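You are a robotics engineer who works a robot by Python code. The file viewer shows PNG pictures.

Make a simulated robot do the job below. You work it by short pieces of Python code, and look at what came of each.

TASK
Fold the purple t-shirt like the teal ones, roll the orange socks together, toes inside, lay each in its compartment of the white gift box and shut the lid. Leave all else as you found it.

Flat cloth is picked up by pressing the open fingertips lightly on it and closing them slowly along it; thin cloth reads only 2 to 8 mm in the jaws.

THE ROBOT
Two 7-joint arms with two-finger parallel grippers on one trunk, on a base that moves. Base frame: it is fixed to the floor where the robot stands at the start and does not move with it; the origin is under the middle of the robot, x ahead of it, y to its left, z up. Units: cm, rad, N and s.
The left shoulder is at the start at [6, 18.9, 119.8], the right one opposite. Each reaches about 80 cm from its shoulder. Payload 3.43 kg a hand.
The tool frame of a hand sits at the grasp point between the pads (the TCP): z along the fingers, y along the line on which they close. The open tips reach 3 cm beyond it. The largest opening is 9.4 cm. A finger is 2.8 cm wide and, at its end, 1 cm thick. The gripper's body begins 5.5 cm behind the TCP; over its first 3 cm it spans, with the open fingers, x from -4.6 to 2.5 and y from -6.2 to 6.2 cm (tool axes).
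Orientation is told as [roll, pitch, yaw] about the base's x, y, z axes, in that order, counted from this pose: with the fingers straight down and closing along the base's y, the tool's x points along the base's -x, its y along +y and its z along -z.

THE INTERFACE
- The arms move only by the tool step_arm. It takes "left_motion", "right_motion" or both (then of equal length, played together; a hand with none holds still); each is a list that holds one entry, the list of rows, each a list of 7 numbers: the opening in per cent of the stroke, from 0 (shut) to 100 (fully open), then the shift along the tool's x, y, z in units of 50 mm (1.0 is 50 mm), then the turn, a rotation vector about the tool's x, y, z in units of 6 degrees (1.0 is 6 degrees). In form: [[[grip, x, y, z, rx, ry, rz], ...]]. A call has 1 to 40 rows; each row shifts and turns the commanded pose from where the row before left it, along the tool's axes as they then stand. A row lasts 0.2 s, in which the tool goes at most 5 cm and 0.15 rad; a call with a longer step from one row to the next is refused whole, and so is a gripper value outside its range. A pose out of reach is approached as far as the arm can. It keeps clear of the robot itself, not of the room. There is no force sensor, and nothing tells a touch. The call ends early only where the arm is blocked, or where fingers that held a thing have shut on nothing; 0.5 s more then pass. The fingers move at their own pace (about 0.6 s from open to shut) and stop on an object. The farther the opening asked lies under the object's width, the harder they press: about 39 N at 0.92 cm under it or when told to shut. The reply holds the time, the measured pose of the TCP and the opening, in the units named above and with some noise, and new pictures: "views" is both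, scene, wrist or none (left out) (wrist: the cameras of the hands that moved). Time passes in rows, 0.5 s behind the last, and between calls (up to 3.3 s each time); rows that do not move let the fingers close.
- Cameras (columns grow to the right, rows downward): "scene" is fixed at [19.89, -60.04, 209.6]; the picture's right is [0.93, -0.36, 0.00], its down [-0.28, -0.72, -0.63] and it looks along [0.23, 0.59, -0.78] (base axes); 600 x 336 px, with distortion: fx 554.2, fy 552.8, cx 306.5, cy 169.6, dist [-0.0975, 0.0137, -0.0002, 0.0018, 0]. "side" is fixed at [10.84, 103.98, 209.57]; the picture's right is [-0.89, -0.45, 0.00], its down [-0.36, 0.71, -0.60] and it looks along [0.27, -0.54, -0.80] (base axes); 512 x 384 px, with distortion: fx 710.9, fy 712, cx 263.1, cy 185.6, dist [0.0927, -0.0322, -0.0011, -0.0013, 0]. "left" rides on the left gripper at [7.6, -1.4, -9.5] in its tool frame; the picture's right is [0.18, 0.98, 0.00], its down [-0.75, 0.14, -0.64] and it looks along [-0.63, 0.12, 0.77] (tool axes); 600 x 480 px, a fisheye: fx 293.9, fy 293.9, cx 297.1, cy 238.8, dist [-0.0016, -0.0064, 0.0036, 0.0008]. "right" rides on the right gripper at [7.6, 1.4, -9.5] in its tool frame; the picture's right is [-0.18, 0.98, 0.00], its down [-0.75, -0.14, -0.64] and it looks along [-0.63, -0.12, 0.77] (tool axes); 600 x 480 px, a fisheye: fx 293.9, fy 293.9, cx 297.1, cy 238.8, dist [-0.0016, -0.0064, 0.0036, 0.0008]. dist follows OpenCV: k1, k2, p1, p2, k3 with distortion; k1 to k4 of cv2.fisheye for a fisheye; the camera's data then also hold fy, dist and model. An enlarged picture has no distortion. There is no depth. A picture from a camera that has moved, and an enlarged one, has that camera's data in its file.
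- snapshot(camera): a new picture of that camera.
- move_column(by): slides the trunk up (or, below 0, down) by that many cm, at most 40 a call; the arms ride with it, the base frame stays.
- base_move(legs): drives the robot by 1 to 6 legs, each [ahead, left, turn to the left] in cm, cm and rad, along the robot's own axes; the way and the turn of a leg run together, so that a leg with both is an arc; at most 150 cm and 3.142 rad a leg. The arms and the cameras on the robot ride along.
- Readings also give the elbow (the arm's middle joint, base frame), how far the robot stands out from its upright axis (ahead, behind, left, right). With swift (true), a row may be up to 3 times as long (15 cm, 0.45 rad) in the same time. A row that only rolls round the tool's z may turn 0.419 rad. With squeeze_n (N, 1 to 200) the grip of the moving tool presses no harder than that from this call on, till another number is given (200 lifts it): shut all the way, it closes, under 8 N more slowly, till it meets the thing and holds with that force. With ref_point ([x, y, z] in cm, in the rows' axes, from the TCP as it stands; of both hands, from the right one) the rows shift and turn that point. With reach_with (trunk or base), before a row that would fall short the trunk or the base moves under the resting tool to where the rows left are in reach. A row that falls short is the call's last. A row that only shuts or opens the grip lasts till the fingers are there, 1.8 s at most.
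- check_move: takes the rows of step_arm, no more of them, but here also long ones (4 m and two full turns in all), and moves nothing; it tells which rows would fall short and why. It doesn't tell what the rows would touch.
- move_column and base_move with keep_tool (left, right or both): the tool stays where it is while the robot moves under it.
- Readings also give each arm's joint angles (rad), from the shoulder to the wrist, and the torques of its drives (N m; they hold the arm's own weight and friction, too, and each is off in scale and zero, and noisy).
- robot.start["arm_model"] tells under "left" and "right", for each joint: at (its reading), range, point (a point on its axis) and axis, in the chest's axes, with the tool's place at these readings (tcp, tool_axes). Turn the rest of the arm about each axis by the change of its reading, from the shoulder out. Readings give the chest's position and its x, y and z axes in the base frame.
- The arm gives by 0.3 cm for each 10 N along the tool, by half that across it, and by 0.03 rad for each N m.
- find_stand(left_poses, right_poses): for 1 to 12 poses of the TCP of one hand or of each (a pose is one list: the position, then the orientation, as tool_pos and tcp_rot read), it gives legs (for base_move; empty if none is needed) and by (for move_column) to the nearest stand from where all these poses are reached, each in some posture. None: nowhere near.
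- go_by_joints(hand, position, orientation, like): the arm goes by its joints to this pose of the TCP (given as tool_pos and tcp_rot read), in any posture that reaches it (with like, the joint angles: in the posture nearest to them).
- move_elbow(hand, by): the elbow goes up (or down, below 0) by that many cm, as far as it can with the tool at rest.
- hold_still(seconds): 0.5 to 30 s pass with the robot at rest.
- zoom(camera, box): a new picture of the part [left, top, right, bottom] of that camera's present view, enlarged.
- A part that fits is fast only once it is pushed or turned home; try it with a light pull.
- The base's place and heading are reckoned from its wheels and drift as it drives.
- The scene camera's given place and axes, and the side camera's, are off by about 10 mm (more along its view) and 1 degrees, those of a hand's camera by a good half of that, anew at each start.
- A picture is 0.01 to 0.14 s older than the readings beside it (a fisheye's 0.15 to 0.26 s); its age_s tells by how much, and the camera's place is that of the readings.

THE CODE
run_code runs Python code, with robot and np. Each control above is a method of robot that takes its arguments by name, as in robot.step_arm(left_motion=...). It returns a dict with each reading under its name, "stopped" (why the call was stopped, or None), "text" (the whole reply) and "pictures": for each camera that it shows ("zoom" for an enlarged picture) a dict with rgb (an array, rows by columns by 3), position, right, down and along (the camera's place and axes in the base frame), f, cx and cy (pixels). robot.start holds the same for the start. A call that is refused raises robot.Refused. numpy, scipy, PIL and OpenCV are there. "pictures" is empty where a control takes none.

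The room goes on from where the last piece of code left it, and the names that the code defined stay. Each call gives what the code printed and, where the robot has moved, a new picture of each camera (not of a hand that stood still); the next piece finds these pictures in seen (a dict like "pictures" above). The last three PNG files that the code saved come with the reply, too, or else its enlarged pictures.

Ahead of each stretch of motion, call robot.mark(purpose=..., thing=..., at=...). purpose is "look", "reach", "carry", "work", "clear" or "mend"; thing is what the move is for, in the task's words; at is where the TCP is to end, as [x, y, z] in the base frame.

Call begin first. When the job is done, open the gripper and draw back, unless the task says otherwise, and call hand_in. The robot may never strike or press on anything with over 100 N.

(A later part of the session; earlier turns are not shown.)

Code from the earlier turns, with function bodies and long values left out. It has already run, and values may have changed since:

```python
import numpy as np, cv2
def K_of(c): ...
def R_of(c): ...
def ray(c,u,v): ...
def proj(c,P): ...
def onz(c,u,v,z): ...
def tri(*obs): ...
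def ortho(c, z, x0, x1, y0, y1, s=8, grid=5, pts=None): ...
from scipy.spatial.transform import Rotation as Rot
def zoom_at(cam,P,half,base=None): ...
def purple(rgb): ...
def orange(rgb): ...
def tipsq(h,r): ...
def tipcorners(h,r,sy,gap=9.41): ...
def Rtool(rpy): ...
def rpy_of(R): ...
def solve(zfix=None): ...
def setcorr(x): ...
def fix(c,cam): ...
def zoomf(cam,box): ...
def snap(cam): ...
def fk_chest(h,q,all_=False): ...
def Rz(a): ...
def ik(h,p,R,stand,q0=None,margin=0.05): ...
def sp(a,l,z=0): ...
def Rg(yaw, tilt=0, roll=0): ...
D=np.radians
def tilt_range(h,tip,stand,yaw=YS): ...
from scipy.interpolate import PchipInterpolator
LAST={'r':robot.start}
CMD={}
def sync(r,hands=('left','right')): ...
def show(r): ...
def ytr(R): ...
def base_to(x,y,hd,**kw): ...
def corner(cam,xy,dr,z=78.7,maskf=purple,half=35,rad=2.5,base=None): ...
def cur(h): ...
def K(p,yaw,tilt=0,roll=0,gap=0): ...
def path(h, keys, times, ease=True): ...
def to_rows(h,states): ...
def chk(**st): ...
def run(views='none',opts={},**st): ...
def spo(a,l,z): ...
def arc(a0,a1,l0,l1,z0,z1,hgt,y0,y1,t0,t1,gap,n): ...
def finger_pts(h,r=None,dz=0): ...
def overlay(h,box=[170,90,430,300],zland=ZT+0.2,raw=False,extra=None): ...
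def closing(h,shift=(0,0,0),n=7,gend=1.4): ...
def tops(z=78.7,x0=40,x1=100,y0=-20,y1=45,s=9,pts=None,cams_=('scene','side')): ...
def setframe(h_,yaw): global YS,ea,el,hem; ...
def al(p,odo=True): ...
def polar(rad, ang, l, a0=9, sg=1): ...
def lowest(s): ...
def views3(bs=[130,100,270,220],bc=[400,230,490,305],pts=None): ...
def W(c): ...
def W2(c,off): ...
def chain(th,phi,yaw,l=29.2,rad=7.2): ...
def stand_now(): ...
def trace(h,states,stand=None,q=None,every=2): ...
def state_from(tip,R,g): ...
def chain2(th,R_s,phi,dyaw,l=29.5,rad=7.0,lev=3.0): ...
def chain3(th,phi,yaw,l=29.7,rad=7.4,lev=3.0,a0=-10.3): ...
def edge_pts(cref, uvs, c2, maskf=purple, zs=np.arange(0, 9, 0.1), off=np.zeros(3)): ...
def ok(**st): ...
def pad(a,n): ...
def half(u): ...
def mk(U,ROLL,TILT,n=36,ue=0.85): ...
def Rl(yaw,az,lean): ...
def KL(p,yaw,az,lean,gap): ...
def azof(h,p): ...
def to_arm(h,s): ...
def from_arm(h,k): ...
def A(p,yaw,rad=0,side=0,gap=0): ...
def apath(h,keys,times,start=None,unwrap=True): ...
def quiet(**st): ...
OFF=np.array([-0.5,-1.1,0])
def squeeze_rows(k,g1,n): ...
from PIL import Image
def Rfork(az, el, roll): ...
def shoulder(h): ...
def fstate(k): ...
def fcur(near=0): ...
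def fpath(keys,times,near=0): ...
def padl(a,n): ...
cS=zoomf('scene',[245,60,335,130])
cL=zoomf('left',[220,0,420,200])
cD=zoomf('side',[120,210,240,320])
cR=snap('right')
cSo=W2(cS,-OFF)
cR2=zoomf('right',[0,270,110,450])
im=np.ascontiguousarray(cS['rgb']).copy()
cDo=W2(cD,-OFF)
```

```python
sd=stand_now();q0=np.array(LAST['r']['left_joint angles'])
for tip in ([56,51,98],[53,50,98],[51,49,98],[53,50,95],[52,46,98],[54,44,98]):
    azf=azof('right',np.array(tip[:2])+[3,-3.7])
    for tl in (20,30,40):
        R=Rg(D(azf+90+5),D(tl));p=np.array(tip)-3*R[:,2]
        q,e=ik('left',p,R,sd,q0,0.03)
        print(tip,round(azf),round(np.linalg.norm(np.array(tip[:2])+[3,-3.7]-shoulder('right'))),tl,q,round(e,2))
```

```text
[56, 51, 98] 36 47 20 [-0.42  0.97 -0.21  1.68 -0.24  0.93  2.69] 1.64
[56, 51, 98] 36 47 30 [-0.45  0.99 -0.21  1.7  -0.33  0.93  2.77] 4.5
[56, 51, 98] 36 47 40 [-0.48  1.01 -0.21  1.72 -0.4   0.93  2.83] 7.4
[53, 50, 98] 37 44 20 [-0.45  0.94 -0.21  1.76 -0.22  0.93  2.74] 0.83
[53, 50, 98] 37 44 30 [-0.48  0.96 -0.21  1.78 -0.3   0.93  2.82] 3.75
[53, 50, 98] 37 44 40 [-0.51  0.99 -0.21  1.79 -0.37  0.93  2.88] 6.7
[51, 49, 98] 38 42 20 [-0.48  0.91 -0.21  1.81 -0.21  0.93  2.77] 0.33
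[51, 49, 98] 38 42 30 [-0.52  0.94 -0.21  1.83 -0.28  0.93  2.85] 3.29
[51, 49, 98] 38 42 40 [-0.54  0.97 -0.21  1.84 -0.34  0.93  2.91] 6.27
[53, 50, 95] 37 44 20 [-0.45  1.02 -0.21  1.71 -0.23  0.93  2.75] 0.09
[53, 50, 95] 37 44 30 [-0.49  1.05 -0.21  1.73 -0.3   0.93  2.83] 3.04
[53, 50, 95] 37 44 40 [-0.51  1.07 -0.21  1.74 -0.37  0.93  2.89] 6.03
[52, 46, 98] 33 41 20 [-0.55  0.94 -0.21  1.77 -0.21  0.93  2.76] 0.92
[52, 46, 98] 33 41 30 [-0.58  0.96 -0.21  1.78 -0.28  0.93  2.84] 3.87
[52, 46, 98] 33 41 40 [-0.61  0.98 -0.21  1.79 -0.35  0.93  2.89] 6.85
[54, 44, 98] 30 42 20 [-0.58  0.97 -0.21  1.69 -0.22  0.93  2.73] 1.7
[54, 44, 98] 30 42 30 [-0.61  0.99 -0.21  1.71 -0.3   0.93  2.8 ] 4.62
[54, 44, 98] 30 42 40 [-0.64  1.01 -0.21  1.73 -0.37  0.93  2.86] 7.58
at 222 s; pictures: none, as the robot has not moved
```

```python
qR=np.array(LAST['r']['right_joint angles'])
for yawh in (90,100,110,128,145):
  for tip in ([56.5,51.5,100],[53,52,100]):
    for tl in (10,20):
        R=Rg(D(yawh),D(tl));p=np.array(tip)-3*R[:,2]
        q,e=ik('left',p,R,sd,q0,0.03)
        u=np.array([np.cos(D(yawh)),np.sin(D(yawh)),0]);az=yawh-90-5
        out=[]
        for ro in (-15,-30):
            Rf=Rfork(D(az),0,D(ro));pf=np.array(tip)-5*u+[0,0,-3]-2.3*Rf[:,2]
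            qf,ef=ik('right',pf,Rf,sd,np.array([-0.5,0.9,1.4,0.5,0,-1.2,-2.9]),0.03)
            out.append((ro,np.round(qf,2).tolist(),round(ef,2)))
        print(yawh,tip,tl,'j6',round(q[5],2),round(e,2),out)
```

```text
90 [56.5, 51.5, 100] 10 j6 0.75 0.0 [(-15, [-0.96, 1.47, -0.21, 2.17, 1.15, -1.7, -2.97], 4.62), (-30, [-0.96, 1.5, -0.21, 2.26, 1.13, -1.77, -2.97], 8.61)]
90 [56.5, 51.5, 100] 20 j6 0.86 0.0 [(-15, [-0.96, 1.47, -0.21, 2.17, 1.15, -1.7, -2.97], 4.62), (-30, [-0.96, 1.5, -0.21, 2.26, 1.13, -1.77, -2.97], 8.61)]
90 [53, 52, 100] 10 j6 0.67 0.0 [(-15, [-1.07, 1.47, -0.21, 2.19, 1.26, -1.67, -2.97], 3.98), (-30, [-1.07, 1.5, -0.21, 2.29, 1.22, -1.74, -2.97], 7.81)]
90 [53, 52, 100] 20 j6 0.78 0.0 [(-15, [-1.07, 1.47, -0.21, 2.19, 1.26, -1.67, -2.97], 3.98), (-30, [-1.07, 1.5, -0.21, 2.29, 1.22, -1.74, -2.97], 7.81)]
100 [56.5, 51.5, 100] 10 j6 0.79 0.0 [(-15, [-0.89, 1.48, -0.21, 2.22, 0.97, -1.78, -2.97], 3.72), (-30, [-0.91, 1.52, -0.21, 2.29, 1.0, -1.86, -2.97], 7.95)]
100 [56.5, 51.5, 100] 20 j6 0.93 0.0 [(-15, [-0.89, 1.48, -0.21, 2.22, 0.97, -1.78, -2.97], 3.72), (-30, [-0.91, 1.52, -0.21, 2.29, 1.0, -1.86, -2.97], 7.95)]
100 [53, 52, 100] 10 j6 0.71 0.0 [(-15, [-1.0, 1.48, -0.21, 2.24, 1.08, -1.76, -2.97], 2.75), (-30, [-1.02, 1.53, -0.21, 2.32, 1.09, -1.84, -2.97], 6.82)]
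100 [53, 52, 100] 20 j6 0.85 0.0 [(-15, [-1.0, 1.48, -0.21, 2.24, 1.08, -1.76, -2.97], 2.75), (-30, [-1.02, 1.53, -0.21, 2.32, 1.09, -1.84, -2.97], 6.82)]
110 [56.5, 51.5, 100] 10 j6 0.83 0.0 [(-15, [-0.8, 1.5, -0.21, 2.26, 0.77, -1.88, -2.97], 3.77), (-30, [-0.85, 1.54, -0.21, 2.31, 0.87, -1.95, -2.97], 8.09)]
110 [56.5, 51.5, 100] 20 j6 0.93 0.77 [(-15, [-0.8, 1.5, -0.21, 2.26, 0.77, -1.88, -2.97], 3.77), (-30, [-0.85, 1.54, -0.21, 2.31, 0.87, -1.95, -2.97], 8.09)]
110 [53, 52, 100] 10 j6 0.75 0.0 [(-15, [-0.91, 1.5, -0.21, 2.3, 0.87, -1.88, -2.97], 2.43), (-30, [-0.95, 1.55, -0.21, 2.35, 0.95, -1.95, -2.97], 6.64)]
110 [53, 52, 100] 20 j6 0.92 0.0 [(-15, [-0.91, 1.5, -0.21, 2.3, 0.87, -1.88, -2.97], 2.43), (-30, [-0.95, 1.55, -0.21, 2.35, 0.95, -1.95, -2.97], 6.64)]
128 [56.5, 51.5, 100] 10 j6 0.9 0.0 [(-15, [-0.36, 0.43, 1.63, 0.94, -0.17, -1.39, -2.97], 8.6), (-30, [-0.16, 0.25, 1.63, 0.87, -0.72, -1.0, -2.97], 12.61)]
128 [56.5, 51.5, 100] 20 j6 0.93 2.09 [(-15, [-0.36, 0.43, 1.63, 0.94, -0.17, -1.39, -2.97], 8.6), (-30, [-0.16, 0.25, 1.63, 0.87, -0.72, -1.0, -2.97], 12.61)]
128 [53, 52, 100] 10 j6 0.8 0.0 [(-15, [-0.78, 1.5, -0.21, 2.34, 0.56, -1.98, -2.97], 4.94), (-30, [-0.22, 0.12, 1.63, 1.07, -0.65, -1.0, -2.97], 13.76)]
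128 [53, 52, 100] 20 j6 0.93 0.89 [(-15, [-0.78, 1.5, -0.21, 2.34, 0.56, -1.98, -2.97], 4.94), (-30, [-0.22, 0.12, 1.63, 1.07, -0.65, -1.0, -2.97], 13.76)]
145 [56.5, 51.5, 100] 10 j6 0.93 0.0 [(-15, [-0.14, 0.53, 1.63, 0.64, -0.75, -1.27, -2.97], 5.51), (-30, [-0.08, 0.58, 1.63, 0.43, -1.0, -1.17, -2.97], 8.85)]
145 [56.5, 51.5, 100] 20 j6 0.93 2.96 [(-15, [-0.14, 0.53, 1.63, 0.64, -0.75, -1.27, -2.97], 5.51), (-30, [-0.08, 0.58, 1.63, 0.43, -1.0, -1.17, -2.97], 8.85)]
145 [53, 52, 100] 10 j6 0.84 0.0 [(-15, [-0.19, 0.44, 1.63, 0.82, -0.71, -1.3, -2.97], 6.89), (-30, [-0.12, 0.4, 1.63, 0.7, -0.99, -1.15, -2.97], 10.39)]
145 [53, 52, 100] 20 j6 0.93 1.74 [(-15, [-0.19, 0.44, 1.63, 0.82, -0.71, -1.3, -2.97], 6.89), (-30, [-0.12, 0.4, 1.63, 0.7, -0.99, -1.15, -2.97], 10.39)]
at 222 s; pictures: none, as the robot has not moved
```

```python
H=np.array([56.3,52.2,98.5]);YH=118;TL=15
sl=path('left',[K(H,D(YH),D(TL),0,0)],[14]);trace('left',sl,every=13)
u=np.array([np.cos(D(YH)),np.sin(D(YH)),0]);AZF=YH-90
ax=np.array([np.cos(D(AZF)),np.sin(D(AZF)),0])
C=H-5.2*u+[0,0,-3.2]
def seg(h,keys,times):
    # keys: (TCP,R,gap); smooth path, orientation by rotation vector from the start
    p0,R0,g0=CMD[h]
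    X=np.array([np.r_[p0,0,0,0,g0]]+[np.r_[p,Rot.from_matrix(R0.T@R).as_rotvec(),g] for p,R,g in keys]);T=np.array([0]+list(times),float)
    X=np.vstack([X[0],X,X[-1]]);T=np.r_[-1,T,T[-1]+1]
    return [(k[:3],R0@Rot.from_rotvec(k[3:6]).as_matrix(),k[6]) for k in PchipInterpolator(T,X)(np.arange(1,times[-1]+1))]
for ro in (12,8,4):
    Rf=Rfork(D(AZF),0,D(ro));print(ro,ik('right',C-8*ax,Rf,sd,qR,0.03),ik('right',C-2.3*ax,Rf,sd,qR,0.03))
Rf=Rfork(D(AZF),0,D(11))
pm=fstate([21,40,95.6,0,12,7.5])
sr=seg('right',[pm,(C-8.2*ax,Rf,8.0)],[8,14]);trace('right',sr,every=3)
print(C,quiet(left=sl,right=sr))
```

```text
1 [-0.3   0.61  0.11  1.69 -0.    0.74  2.36] 0.0
14 [-0.39  0.78  0.1   1.54 -0.25  0.92  2.45] 0.0
12 (array([-0.67,  0.55,  1.58,  1.16,  0.36, -1.7 , -2.88]), 8.316564468088608e-05) (array([-0.59,  0.63,  1.45,  1.06,  0.28, -1.57, -2.93]), 5.931370274163462e-05)
8 (array([-0.67,  0.55,  1.57,  1.16,  0.36, -1.7 , -2.95]), 8.236694325837026e-05) (array([-0.59,  0.77,  1.18,  1.3 ,  0.28, -1.68, -2.97]), 0.000266774403199568)
4 (array([-0.67,  0.74,  1.26,  1.42,  0.37, -1.83, -2.97]), 0.00020780336242790936) (array([-0.59,  1.27,  0.29,  1.94,  0.29, -1.91, -2.97]), 0.0024311199339724326)
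1 [ 0.07  0.58  1.47  1.09 -0.01 -1.58 -2.93] 0.0
4 [ 0.    0.56  1.52  1.13 -0.04 -1.63 -2.94] 0.0
7 [-0.13  0.54  1.57  1.17 -0.03 -1.7  -2.94] 0.0
10 [-0.37  0.53  1.59  1.18  0.13 -1.73 -2.92] 0.0
13 [-0.65  0.54  1.58  1.16  0.34 -1.71 -2.9 ] 0.0
[58.74 47.61 95.3 ] every row is in reach
at 222 s; pictures: scene, side
```

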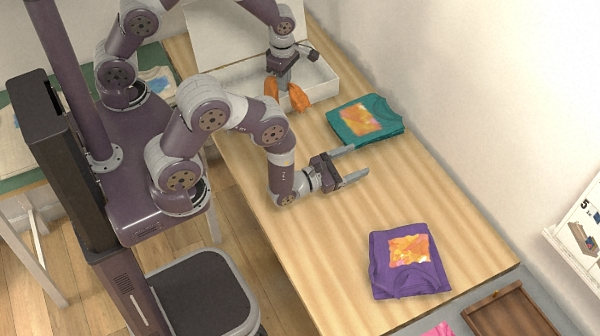

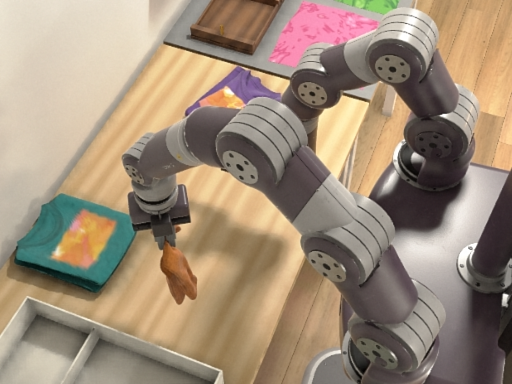

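```python
robot.mark(purpose='reach',thing='toes of the orange socks',at=[float(v) for v in C-2.3*ax])
r=run(left=sl,right=sr)
cS=zoomf('scene',[245,65,335,135]);cL=zoomf('left',[170,0,450,230]);cR=zoomf('right',[130,20,470,330])
Image.fromarray(cS['rgb']).save('/tmp/a.png');Image.fromarray(cL['rgb']).save('/tmp/b.png');Image.fromarray(cR['rgb']).save('/tmp/c.png')
```

```text
t 226.4 stopped None base [11.62, 37.26, 0.171]
  left tip [56.41 52.05 98.46] ytr [118.2   14.9   -0.17] gap 0.7 err [ 0.11 -0.14 -0.04] q [-0.4   0.78  0.11  1.53 -0.25  0.91  2.46] tq [ -0.53 -14.28  -9.09  -5.54  -0.23   0.22   0.12]
  right tip [54.26 45.05 95.25] ytr [117.8  -78.72 -90.3 ] gap 7.87 err [ 0.11 -0.12 -0.05] q [-0.66  0.64  1.46  1.25  0.35 -1.77 -2.87] tq [ 0.05 -8.14 -5.76 -1.04  0.51 -1.72  0.  ]
at 227 s; pictures: scene, right, left, side, a.png, b.png, c.png
```

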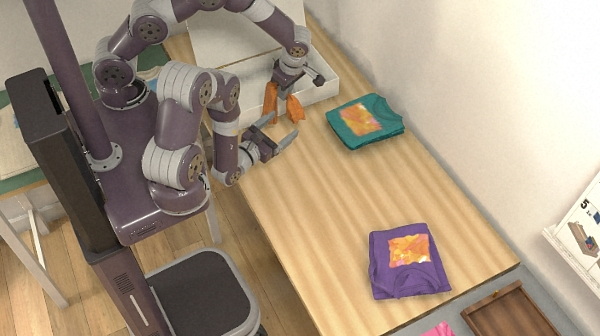

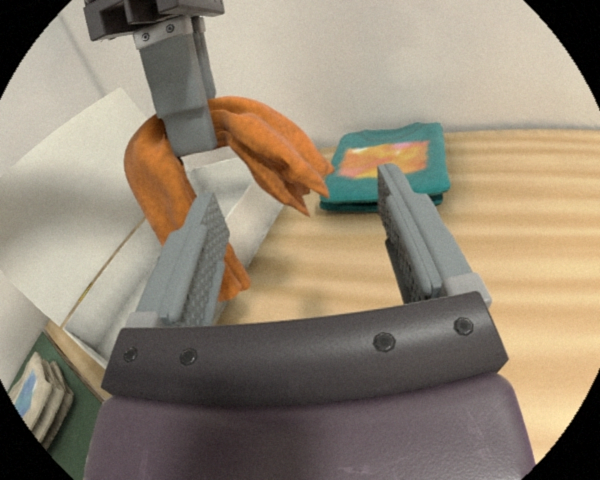

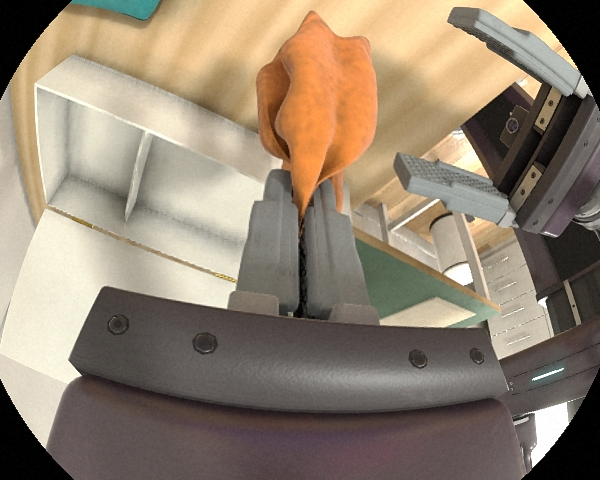

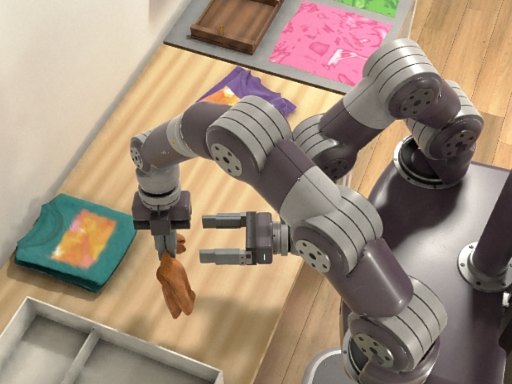

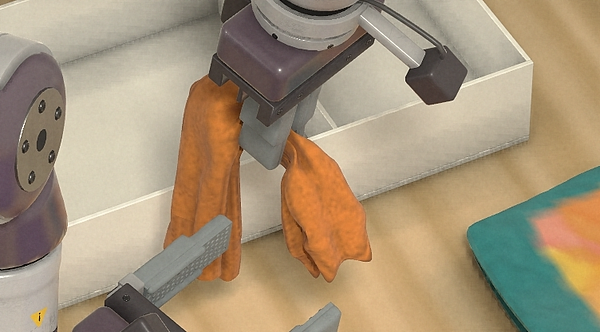

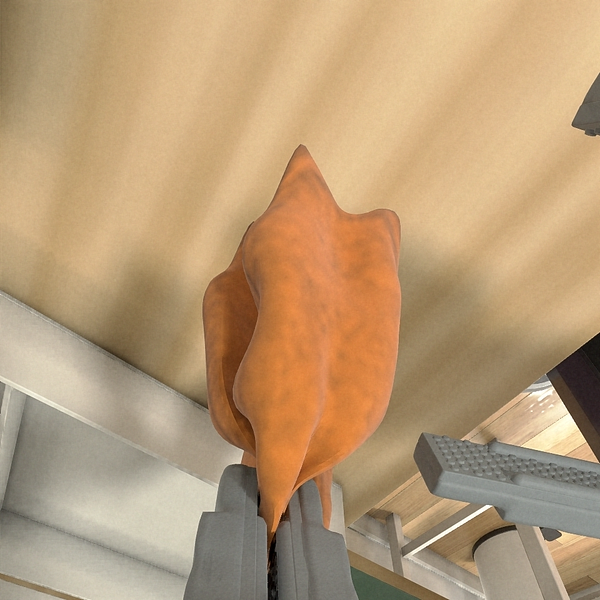

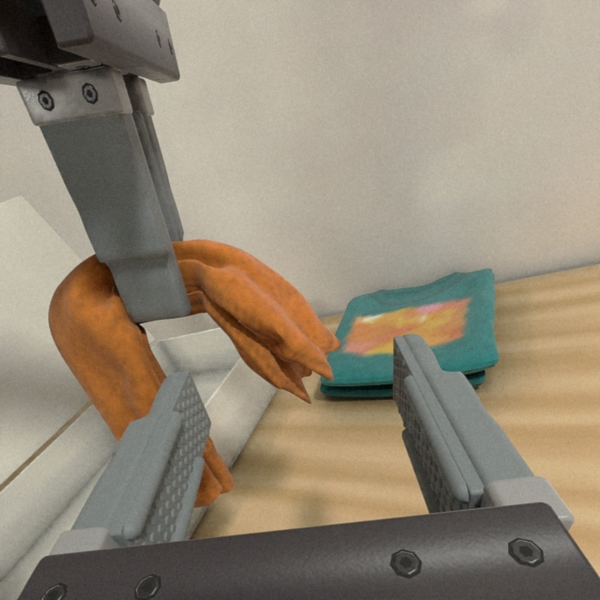

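```python
cSo=W2(cS,-OFF);p,R,g=CMD['right']
def tl_(P): return np.round(R.T@(P-p),2)
for n,o in dict(Bfar=[(cL,303,145),(cR,342,347)],Bfar2=[(cSo,369,262),(cR,342,347)],Bfar3=[(cSo,369,262),(cL,303,145)],Bnear=[(cSo,331,282),(cR,331,380)],Bnear2=[(cL,398,213),(cR,331,380)],Anear=[(cSo,317,277),(cR,311,403)],
   ltip=[(cSo,277,169),(cR,186,316)]).items():
    P,e=tri(*o);print(n,P,'tool',tl_(P),np.round(e,2))
print('holder tip in fork frame',tl_(cur('left')[:3]))
im=np.ascontiguousarray(cR['rgb']).copy()
for h in ('left','right'):
  for P in finger_pts(h): cv2.polylines(im,[proj(cR,P).astype(np.int32)],True,(255,0,0),1)
# planned slot (closed) after 5.9 cm advance
for z in (5.9,8.9):
    Q=np.array([[x,y,z] for x,y in[(-1.4,-.3),(1.4,-.3),(1.4,.3),(-1.4,.3)]])@R.T+p
    cv2.polylines(im,[proj(cR,Q).astype(np.int32)],True,(0,255,0),1)
im2=np.ascontiguousarray(cL['rgb']).copy()
for h in ('left','right'):
  for P in finger_pts(h): cv2.polylines(im2,[proj(cL,P).astype(np.int32)],True,(255,0,0),1)
for z in (5.9,8.9):
    Q=np.array([[x,y,z] for x,y in[(-1.4,-.3),(1.4,-.3),(1.4,.3),(-1.4,.3)]])@R.T+p
    cv2.polylines(im2,[proj(cL,Q).astype(np.int32)],True,(0,255,0),1)
Image.fromarray(np.hstack([im,im2])).save('/tmp/a.png')
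```

```text
Bfar [60.35 45.89 92.74] tool [-2.08  2.72  8.81] [0.33 0.33]
Bfar2 [60.81 46.5  92.39] tool [-2.49  2.47  9.51] [0.06 0.06]
Bfar3 [60.52 45.55 93.3 ] tool [-1.46  2.98  8.8 ] [0.05 0.05]
Bnear [58.12 46.18 92.  ] tool [-3.05  1.58  6.98] [0.1 0.1]
Bnear2 [57.25 45.22 92.77] tool [-2.22  1.87  5.76] [0.37 0.37]
Anear [57.89 48.06 90.59] tool [-4.78  0.12  7.66] [0.01 0.01]
ltip [56.39 51.48 97.76] tool [ 1.56 -4.9   7.94] [0.38 0.38]
holder tip in fork frame [ 2.15 -5.72  8.2 ]
at 227 s; pictures: a.png
```

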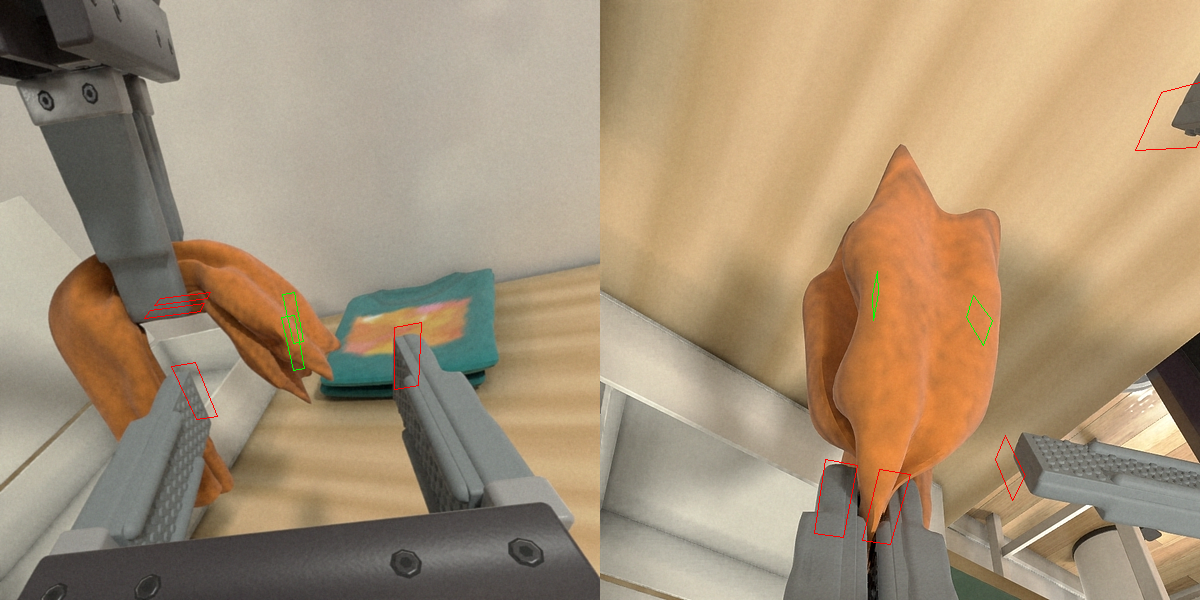

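```python
p,R,g=CMD['right']
sr=seg('right',[(p+R@[-0.9,0.25,2.2],R,7.2),(p+R@[-1.1,0.3,6.5],R,7.0)],[4,10])
if ok(right=sr): r=run(right=sr)
cS=zoomf('scene',[245,65,335,135]);cL=zoomf('left',[170,0,450,230]);cR=zoomf('right',[130,20,470,330])
Image.fromarray(cS['rgb']).save('/tmp/a.png');Image.fromarray(np.hstack([cL['rgb'],cR['rgb']])).save('/tmp/b.png')
```

```text
every row is in reach
t 229.9 stopped None base [11.62, 37.26, 0.171]
  left tip [56.4  52.06 98.46] ytr [118.2   14.9   -0.17] gap 0.7 err [ 0.1  -0.13 -0.04] q [-0.4   0.78  0.11  1.53 -0.25  0.91  2.46] tq [ -0.48 -14.03  -9.28  -5.4   -0.21   0.27   0.14]
  right tip [60.04 48.06 94.13] ytr [117.63 -78.67 -90.58] gap 7.01 err [ 0.12 -0.1  -0.04] q [-0.57  0.77  1.32  1.1   0.26 -1.62 -2.93] tq [ 0.72 -9.81 -7.61 -1.45  0.27 -1.56 -0.02]
at 230 s; pictures: scene, right, side, a.png, b.png
```

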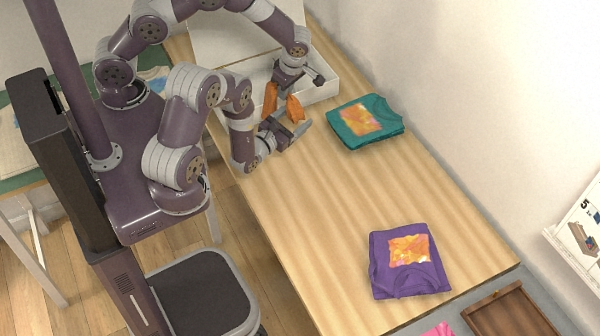

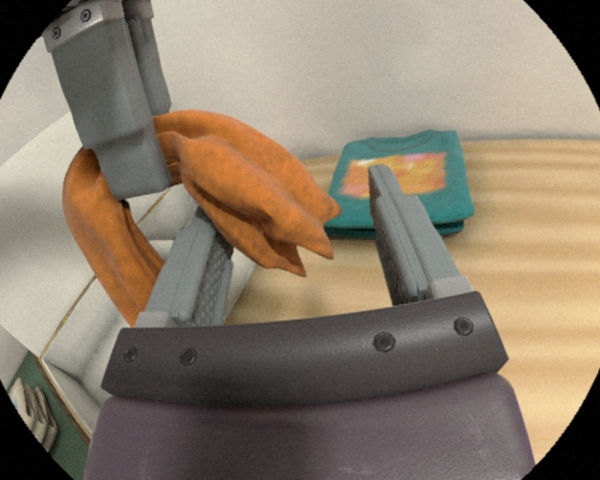

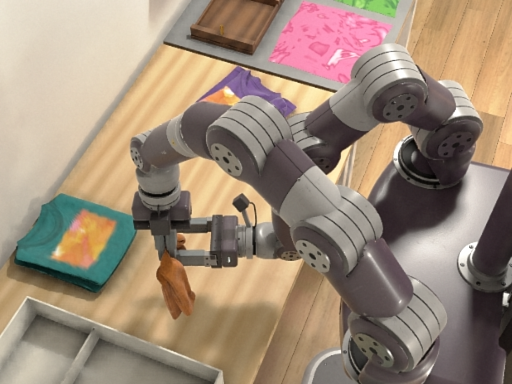

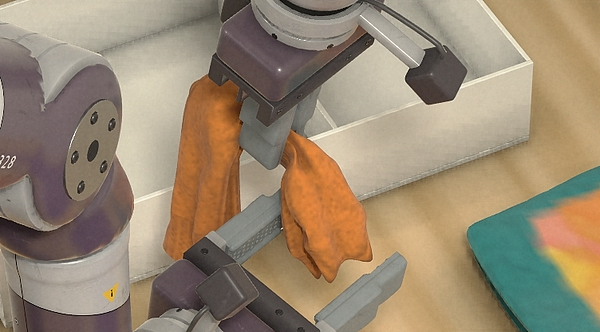

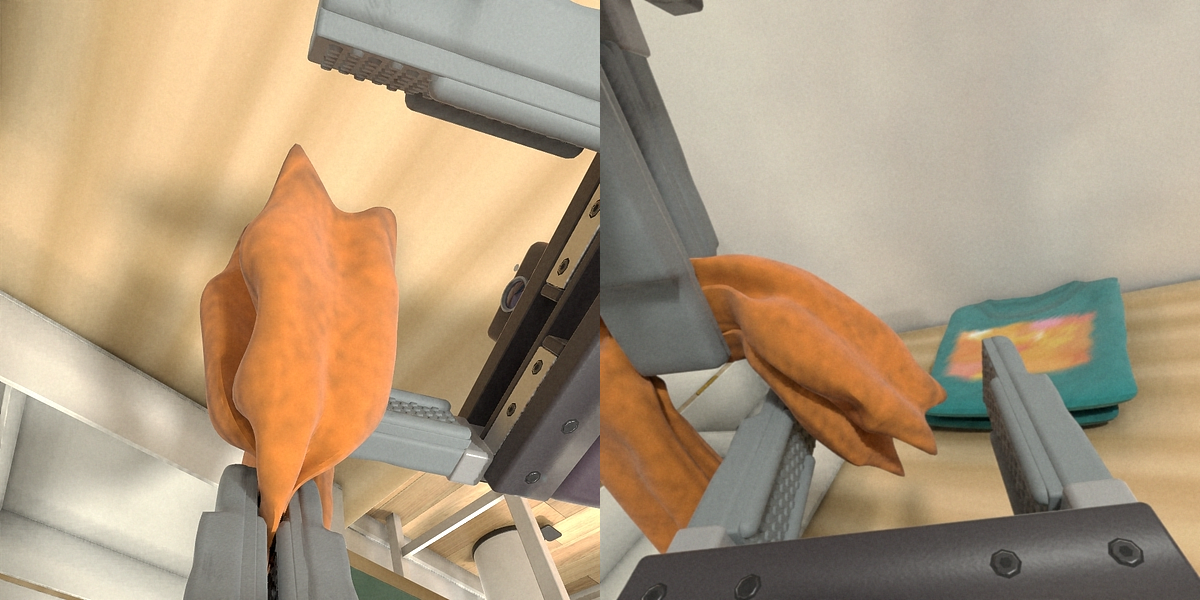

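```python
p,R,g=CMD['right']
sr=[]
for i in range(1,13):
    f=i/12;gg=7.0+(1.3-7.0)*f
    sr.append((p+R@[0.3*np.sin(np.pi*min(f*1.3,1))-0.5*max(0,f-0.5)*2,-1.9*f,0],R,gg))
sr+=[(sr[-1][0],R,0)]*2
if ok(right=sr): r=run(right=sr)
cS=zoomf('scene',[245,65,335,135]);cL=zoomf('left',[170,0,450,230]);cR=zoomf('right',[130,20,470,330])
Image.fromarray(cS['rgb']).save('/tmp/a.png');Image.fromarray(np.hstack([cL['rgb'],cR['rgb']])).save('/tmp/b.png')
```

```text
every row is in reach
t 233.2 stopped None base [11.62, 37.26, 0.171]
  left tip [56.4  52.07 98.46] ytr [118.2   14.9   -0.11] gap 0.7 err [ 0.1  -0.12 -0.04] q [-0.4   0.78  0.11  1.53 -0.25  0.91  2.46] tq [ -0.5  -14.04  -9.29  -5.59  -0.24   0.24   0.12]
  right tip [59.11 49.82 93.96] ytr [119.   -78.9  -89.04] gap 0.74 err [ 0.1  -0.06 -0.06] q [-0.65  0.78  1.3   1.09  0.33 -1.6  -2.94] tq [ 0.5  -9.68 -7.69 -1.63  0.3  -1.63 -0.03]
at 233 s; pictures: scene, right, side, a.png, b.png
```

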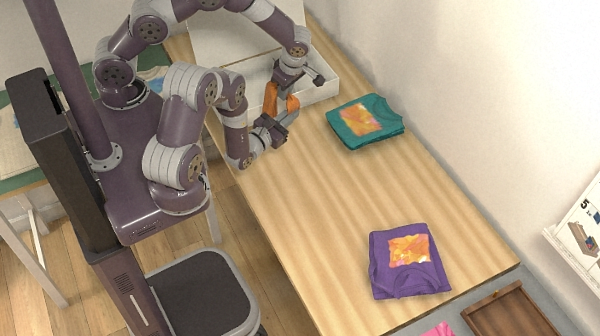

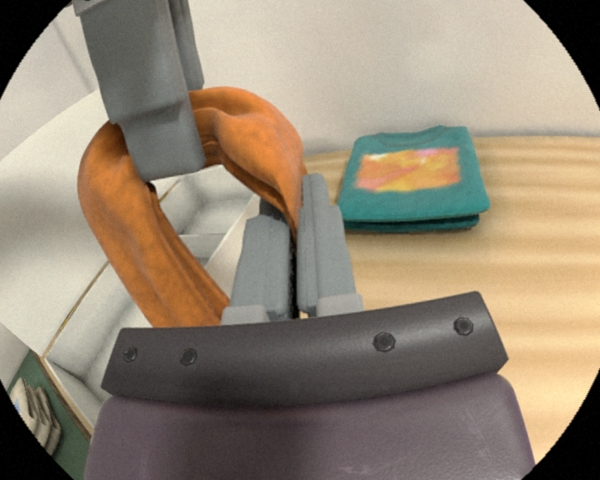

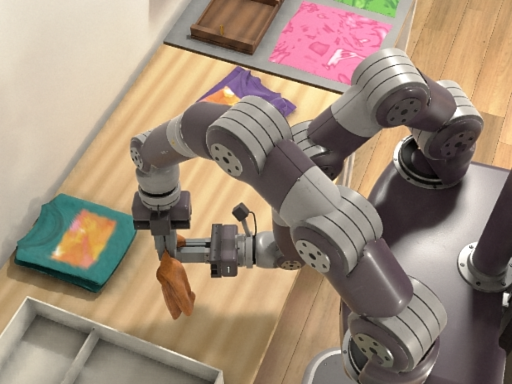

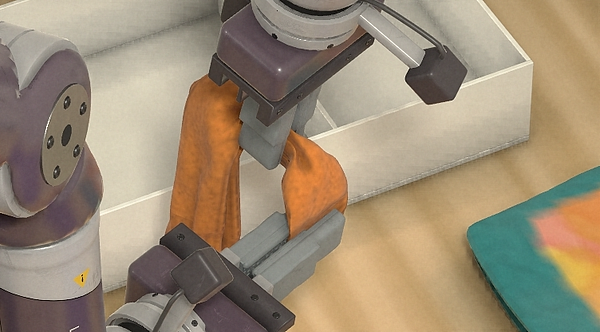

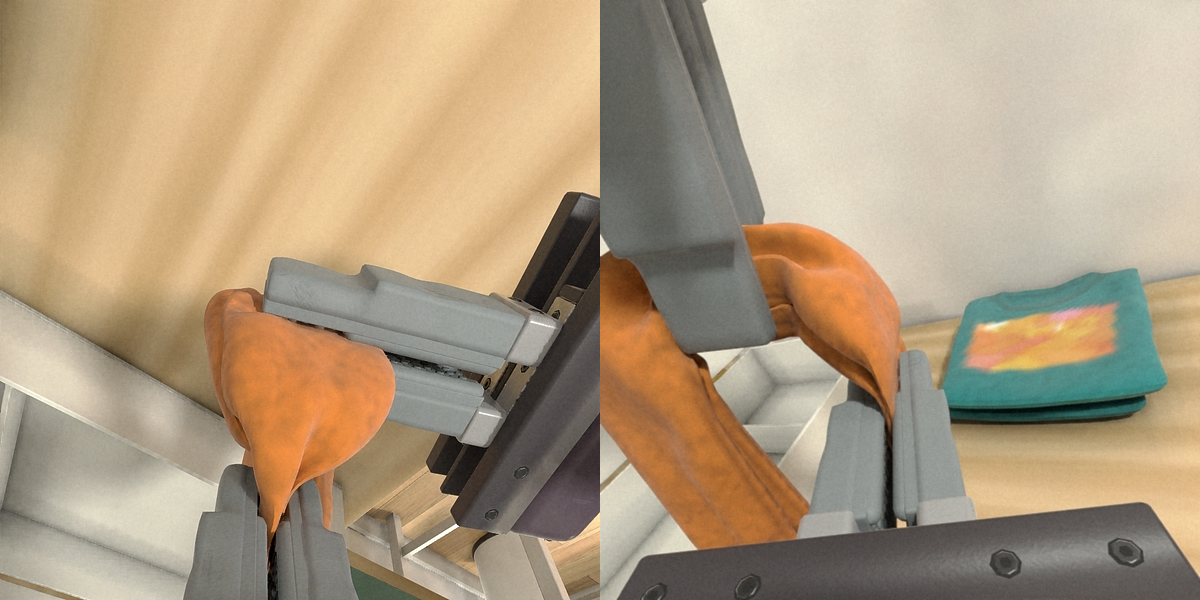

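```python
p,R,g=CMD['right']
Rz_=lambda a: Rot.from_euler('z',a).as_matrix()
sr=seg('right',[(p-2.3*u+[0,0,4.0],R@Rz_(D(28)),0)],[7])
robot.mark(purpose='work',thing='orange socks (roll from the toes)',at=[float(v) for v in sr[-1][0]])
if ok(right=sr): r=run(right=sr)
s=cur('left')
sl=path('left',[K(s[:3]+0.4*u+[0,0,-0.3],s[3],D(13),0,2.5),K(s[:3]+1.2*u+[0,0,0.5],s[3],D(10),0,5.5),K(s[:3]+5*u+[0,0,7]+1.0*ax,s[3],D(0),0,5.5)],[3,6,13])
if ok(left=sl):
    robot.mark(purpose='clear',thing='orange socks',at=[float(v) for v in sl[-1][:3]+[0,0,3]])
    r=run(left=sl)
cS=zoomf('scene',[235,65,345,150]);cL=zoomf('left',[150,0,470,280]);cR=zoomf('right',[100,20,470,360])
Image.fromarray(cS['rgb']).save('/tmp/a.png');Image.fromarray(np.hstack([cL['rgb'],cR['rgb']])).save('/tmp/b.png')
```

```text
every row is in reach
t 235.1 stopped None base [11.62, 37.26, 0.171]
  left tip [56.59 51.86 98.65] ytr [118.2   14.38  -0.17] gap 0.7 err [ 0.27 -0.31  0.16] q [-0.4   0.78  0.11  1.53 -0.24  0.91  2.46] tq [  1.98 -12.44  -6.86  -3.41  -1.02   1.02   0.1 ]
  right tip [60.1  47.9  97.92] ytr [118.6  -51.22 -89.61] gap 0.74 err [ 0.02  0.04 -0.1 ] q [-0.56  0.57  1.36  1.22  0.24 -1.58 -2.46] tq [  5.37 -10.13  -8.74  -1.68   2.14  -2.65   0.17]
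every row is in reach
t 238.3 stopped None base [11.62, 37.26, 0.171]
  left tip [ 54.95  56.95 105.48] ytr [117.8    0.23  -0.11] gap 5.54 err [ 0.11 -0.14 -0.02] q [-0.18  0.48  0.12  1.76 -0.01  0.78  2.06] tq [ -0.58 -11.28  -8.58  -6.13  -0.15   0.09   0.13]
  right tip [60.14 47.77 97.94] ytr [118.2  -50.99 -89.78] gap 0.74 err [ 0.05 -0.08 -0.08] q [-0.56  0.57  1.36  1.22  0.25 -1.59 -2.46] tq [ 0.36 -9.39 -8.53 -1.69  0.28 -1.68 -0.04]
at 239 s; pictures: scene, right, left, side, a.png, b.png
```

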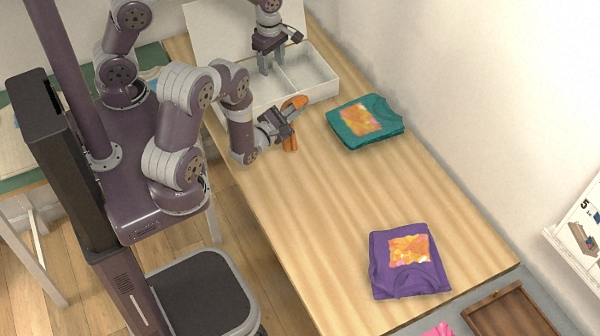

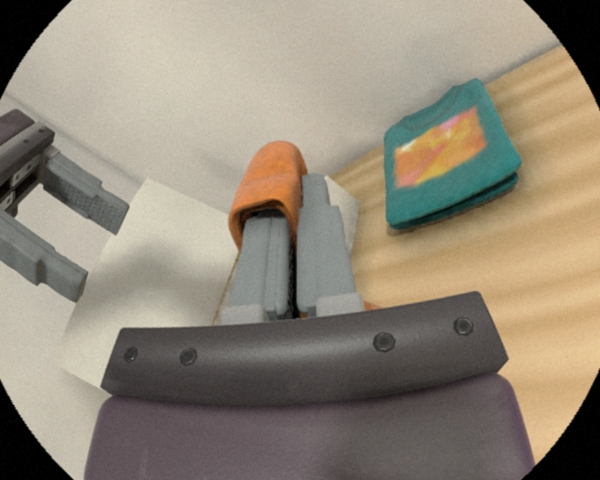

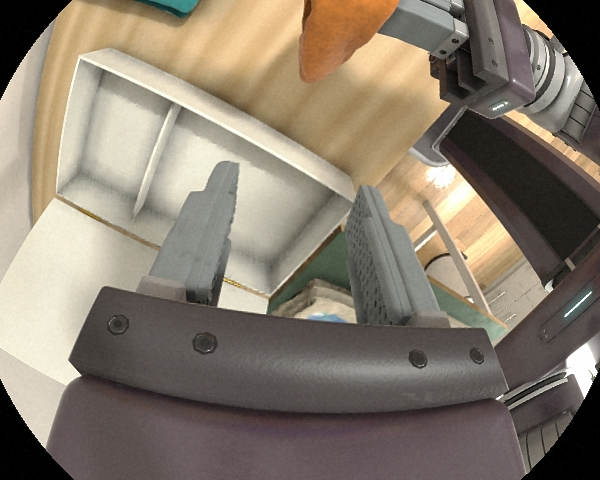

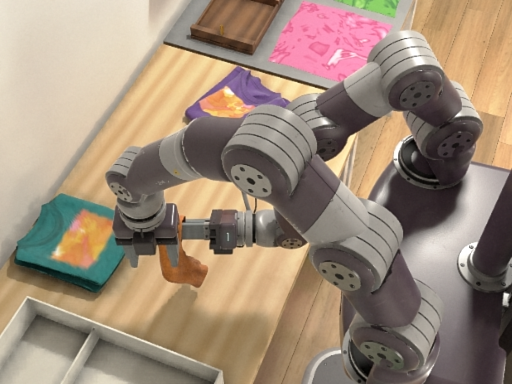

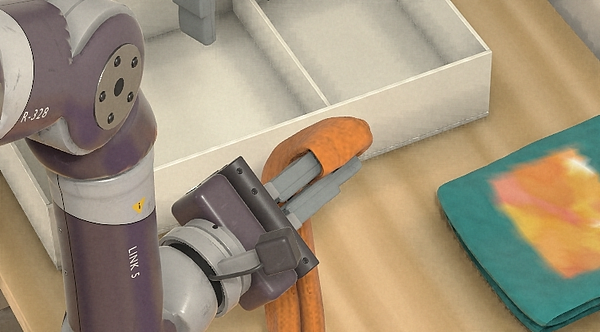

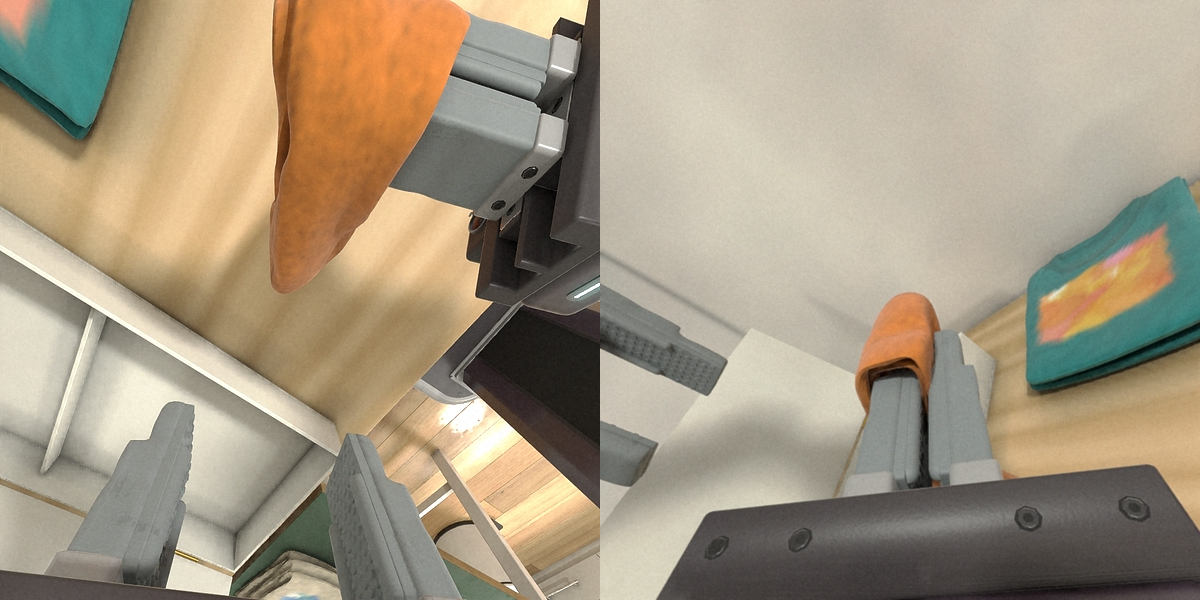

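```python
cS=zoomf('scene',[245,85,335,165]);cD=zoomf('side',[130,195,250,305])
Image.fromarray(cS['rgb']).save('/tmp/a.png');Image.fromarray(cD['rgb']).save('/tmp/b.png')
```

```text
at 242 s; pictures: a.png, b.png
```

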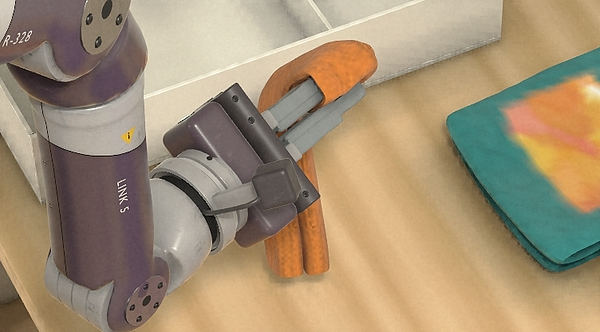

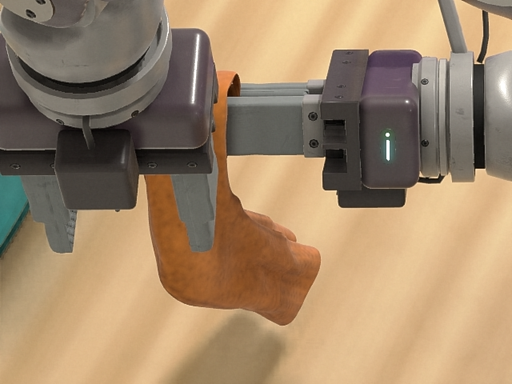

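```python
sd=stand_now();qR=np.array(LAST['r']['right_joint angles']);qL=np.array(LAST['r']['left_joint angles'])
def maxroll(T,az,el,q0=None):
    best=None
    q=np.array([-0.6,0.6,1.0,1.1,0.4,-0.6,2.3]) if q0 is None else q0
    for ro in range(320,480,5):
        R=Rfork(D(az),D(el),D(ro));qq,e=ik('right',np.array(T)-3*R[:,2],R,sd,q,0.03)
        if e>0.05 : 
            if best: break
            else: continue
        q=qq;best=(ro,np.round(qq,2))
    return best
def Rleft(az,el,psi,side):
    Rf=Rfork(D(az),D(el),0);z=-Rf[:,0]*np.cos(D(psi))+Rf[:,1]*np.sin(D(psi));x=side*Rf[:,2]
    return np.stack([x,np.cross(z,x),z],1)
for T,az,el in [((60,50,100),25,-30),((60,52,102),20,-35),((60,52,102),10,-35),((58,54,104),15,-35),((62,50,102),20,-20)]:
    print(T,az,el,maxroll(T,az,el))
    for psi in (30,60,90):
        for side in (1,-1):
            R=Rleft(az,el,psi,side);p=np.array(T)+1.6*Rfork(D(az),D(el),0)[:,2]
            res=[]
            for q7 in (-2,0,2):
                q,e=ik('left',p,R,sd,np.array([0.1,0.6,0.5,1.6,0.8,-1.0,q7]),0.03);res.append((round(e,2),np.round(q,2).tolist()))
            print('   ',psi,side,min(res))
```

```text
(60, 50, 100) 25 -30 (365, array([-0.63, -0.03,  1.51,  1.23,  0.54, -0.65,  2.97]))
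    30 1 (3.71, [-0.05, 1.11, -0.21, 1.65, 0.85, 0.93, 2.97])
    30 -1 (2.54, [-0.01, 1.18, -0.21, 1.51, -2.33, -1.11, 2.97])
    60 1 (0.0, [0.09, 0.99, 0.35, 1.28, -1.89, -1.24, -0.43])
    60 -1 (0.0, [0.09, 1.03, 0.27, 1.34, -1.89, -1.23, 2.7])
    90 1 (0.0, [0.14, 1.06, 0.58, 1.22, -1.45, -1.54, -0.76])
    90 -1 (0.0, [0.14, 1.11, 0.45, 1.32, -1.45, -1.54, 2.35])
(60, 52, 102) 20 -35 (390, array([-0.71, -0.1 ,  1.54,  1.06,  1.07, -0.49,  2.97]))
    30 1 (6.38, [-0.03, 1.05, -0.21, 1.69, 0.79, 0.93, 2.97])
    30 -1 (3.61, [0.03, 1.21, -0.21, 1.4, -2.41, -1.29, 2.97])
    60 1 (0.0, [0.12, 1.04, 0.3, 1.17, -2.03, -1.39, -0.27])
    60 -1 (0.0, [0.12, 1.07, 0.23, 1.22, -2.03, -1.38, 2.86])
    90 1 (0.0, [0.18, 1.06, 0.51, 1.19, -1.58, -1.57, -0.58])
    90 -1 (0.0, [0.18, 1.11, 0.4, 1.28, -1.58, -1.57, 2.53])
(60, 52, 102) 10 -35 (405, array([-0.78, -0.06,  1.63,  0.85,  1.49, -0.62,  2.97]))
    30 1 (7.69, [-0.07, 1.05, -0.21, 1.66, 0.67, 0.93, 2.97])
    30 -1 (3.24, [-0.01, 1.27, -0.21, 1.22, -2.54, -1.44, 2.97])
    60 1 (0.0, [0.1, 1.15, 0.23, 1.0, -2.15, -1.53, -0.21])
    60 -1 (0.0, [0.1, 1.18, 0.17, 1.04, -2.15, -1.52, 2.92])
    90 1 (0.0, [0.17, 1.17, 0.42, 1.06, -1.72, -1.65, -0.47])
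    90 -1 (0.0, [0.17, 1.21, 0.32, 1.13, -1.72, -1.65, 2.65])
(58, 54, 104) 15 -35 (405, array([-0.83, -0.13,  1.56,  0.97,  1.46, -0.59,  2.97]))
    30 1 (7.1, [-0.01, 0.97, -0.21, 1.76, 0.69, 0.93, 2.97])
    30 -1 (2.79, [0.05, 1.17, -0.21, 1.39, -2.52, -1.39, 2.97])
    60 1 (0.0, [0.16, 0.99, 0.31, 1.17, -2.13, -1.47, -0.27])
    60 -1 (0.0, [0.16, 1.02, 0.24, 1.22, -2.13, -1.46, 2.86])
    90 1 (0.0, [0.24, 1.02, 0.51, 1.21, -1.71, -1.63, -0.55])
    90 -1 (0.0, [0.24, 1.07, 0.39, 1.29, -1.71, -1.63, 2.57])
(62, 50, 102) 20 -20 (365, array([-0.66,  0.04,  1.52,  1.15,  0.62, -0.86,  2.97]))
    30 1 (2.62, [-0.08, 1.07, -0.21, 1.57, 0.76, 0.93, 2.97])
    30 -1 (1.61, [-0.05, 1.13, -0.21, 1.45, -2.41, -1.08, 2.97])
    60 1 (0.0, [0.07, 0.97, 0.31, 1.23, -1.94, -1.23, -0.5])
    60 -1 (0.0, [0.07, 1.01, 0.24, 1.28, -1.93, -1.23, 2.63])
    90 1 (0.0, [0.12, 1.08, 0.5, 1.13, -1.52, -1.55, -0.79])
    90 -1 (0.0, [0.12, 1.13, 0.38, 1.22, -1.52, -1.55, 2.33])
at 242 s; pictures: none, as the robot has not moved
```

```python
def fk_state(T,az,el,ro,g=0):
    R=Rfork(D(az),D(el),D(ro));return (np.array(T,float)-3*R[:,2],R,g)
def wcur(near):
    p,R,g=CMD['right'];z=R[:,2];az=np.arctan2(z[1],z[0]);el=np.arcsin(z[2])
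    M=Rfork(az,el,0).T@R;ro=np.degrees(np.arctan2(M[1,0],M[0,0]));ro+=360*np.round((near-ro)/360)
    return np.r_[p+3*z,np.degrees(az),np.degrees(el),ro,g]
def wpath(keys,times,near):
    X=np.array([wcur(near)]+list(keys),float);T=np.array([0]+list(times),float)
    X=np.vstack([X[0],X,X[-1]]);T=np.r_[-1,T,T[-1]+1]
    return [fk_state(k[:3],*k[3:]) for k in PchipInterpolator(T,X)(np.arange(1,times[-1]+1))]
w=wcur(40);print(w)
def lerp(a,b,f): return np.array(a)+(np.array(b)-np.array(a))*f
e_=np.r_[60.1,48.5,99.5,27,-4,170,0]
sr=wpath([lerp(w,e_,0.1),lerp(w,e_,0.9),e_],[3,18,21],40)
robot.mark(purpose='work',thing='orange socks (roll from the toes)',at=[float(v) for v in sr[-1][0]])
if ok(right=sr): r=run(right=sr)
cS=zoomf('scene',[235,65,345,150]);cL=zoomf('left',[200,0,520,200]);cR=zoomf('right',[100,20,470,360]);cD=zoomf('side',[130,195,250,305])
Image.fromarray(cS['rgb']).save('/tmp/a.png');Image.fromarray(np.hstack([cL['rgb'],cR['rgb']])).save('/tmp/b.png');Image.fromarray(cD['rgb']).save('/tmp/c.png')
```

```text
[60.09 47.84 98.03 28.   -0.   39.    0.  ]
every row is in reach
t 247.2 stopped None base [11.62, 37.26, 0.171]
  left tip [ 54.92  56.97 105.46] ytr [117.8    0.29  -0.11] gap 5.54 err [ 0.08 -0.13 -0.04] q [-0.18  0.48  0.12  1.76 -0.01  0.78  2.06] tq [ -0.62 -11.69  -8.75  -5.94  -0.1    0.03   0.1 ]
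  right tip [60.17 48.39 99.39] ytr [ 96.77  79.3  -69.61] gap 0.74 err [ 0.07 -0.1  -0.13] q [-0.59  0.41  1.43  1.24  0.3  -1.45 -0.2 ] tq [ 0.24 -8.66 -9.56 -2.27  0.31 -1.75 -0.01]
at 248 s; pictures: scene, right, side, a.png, b.png, c.png
```

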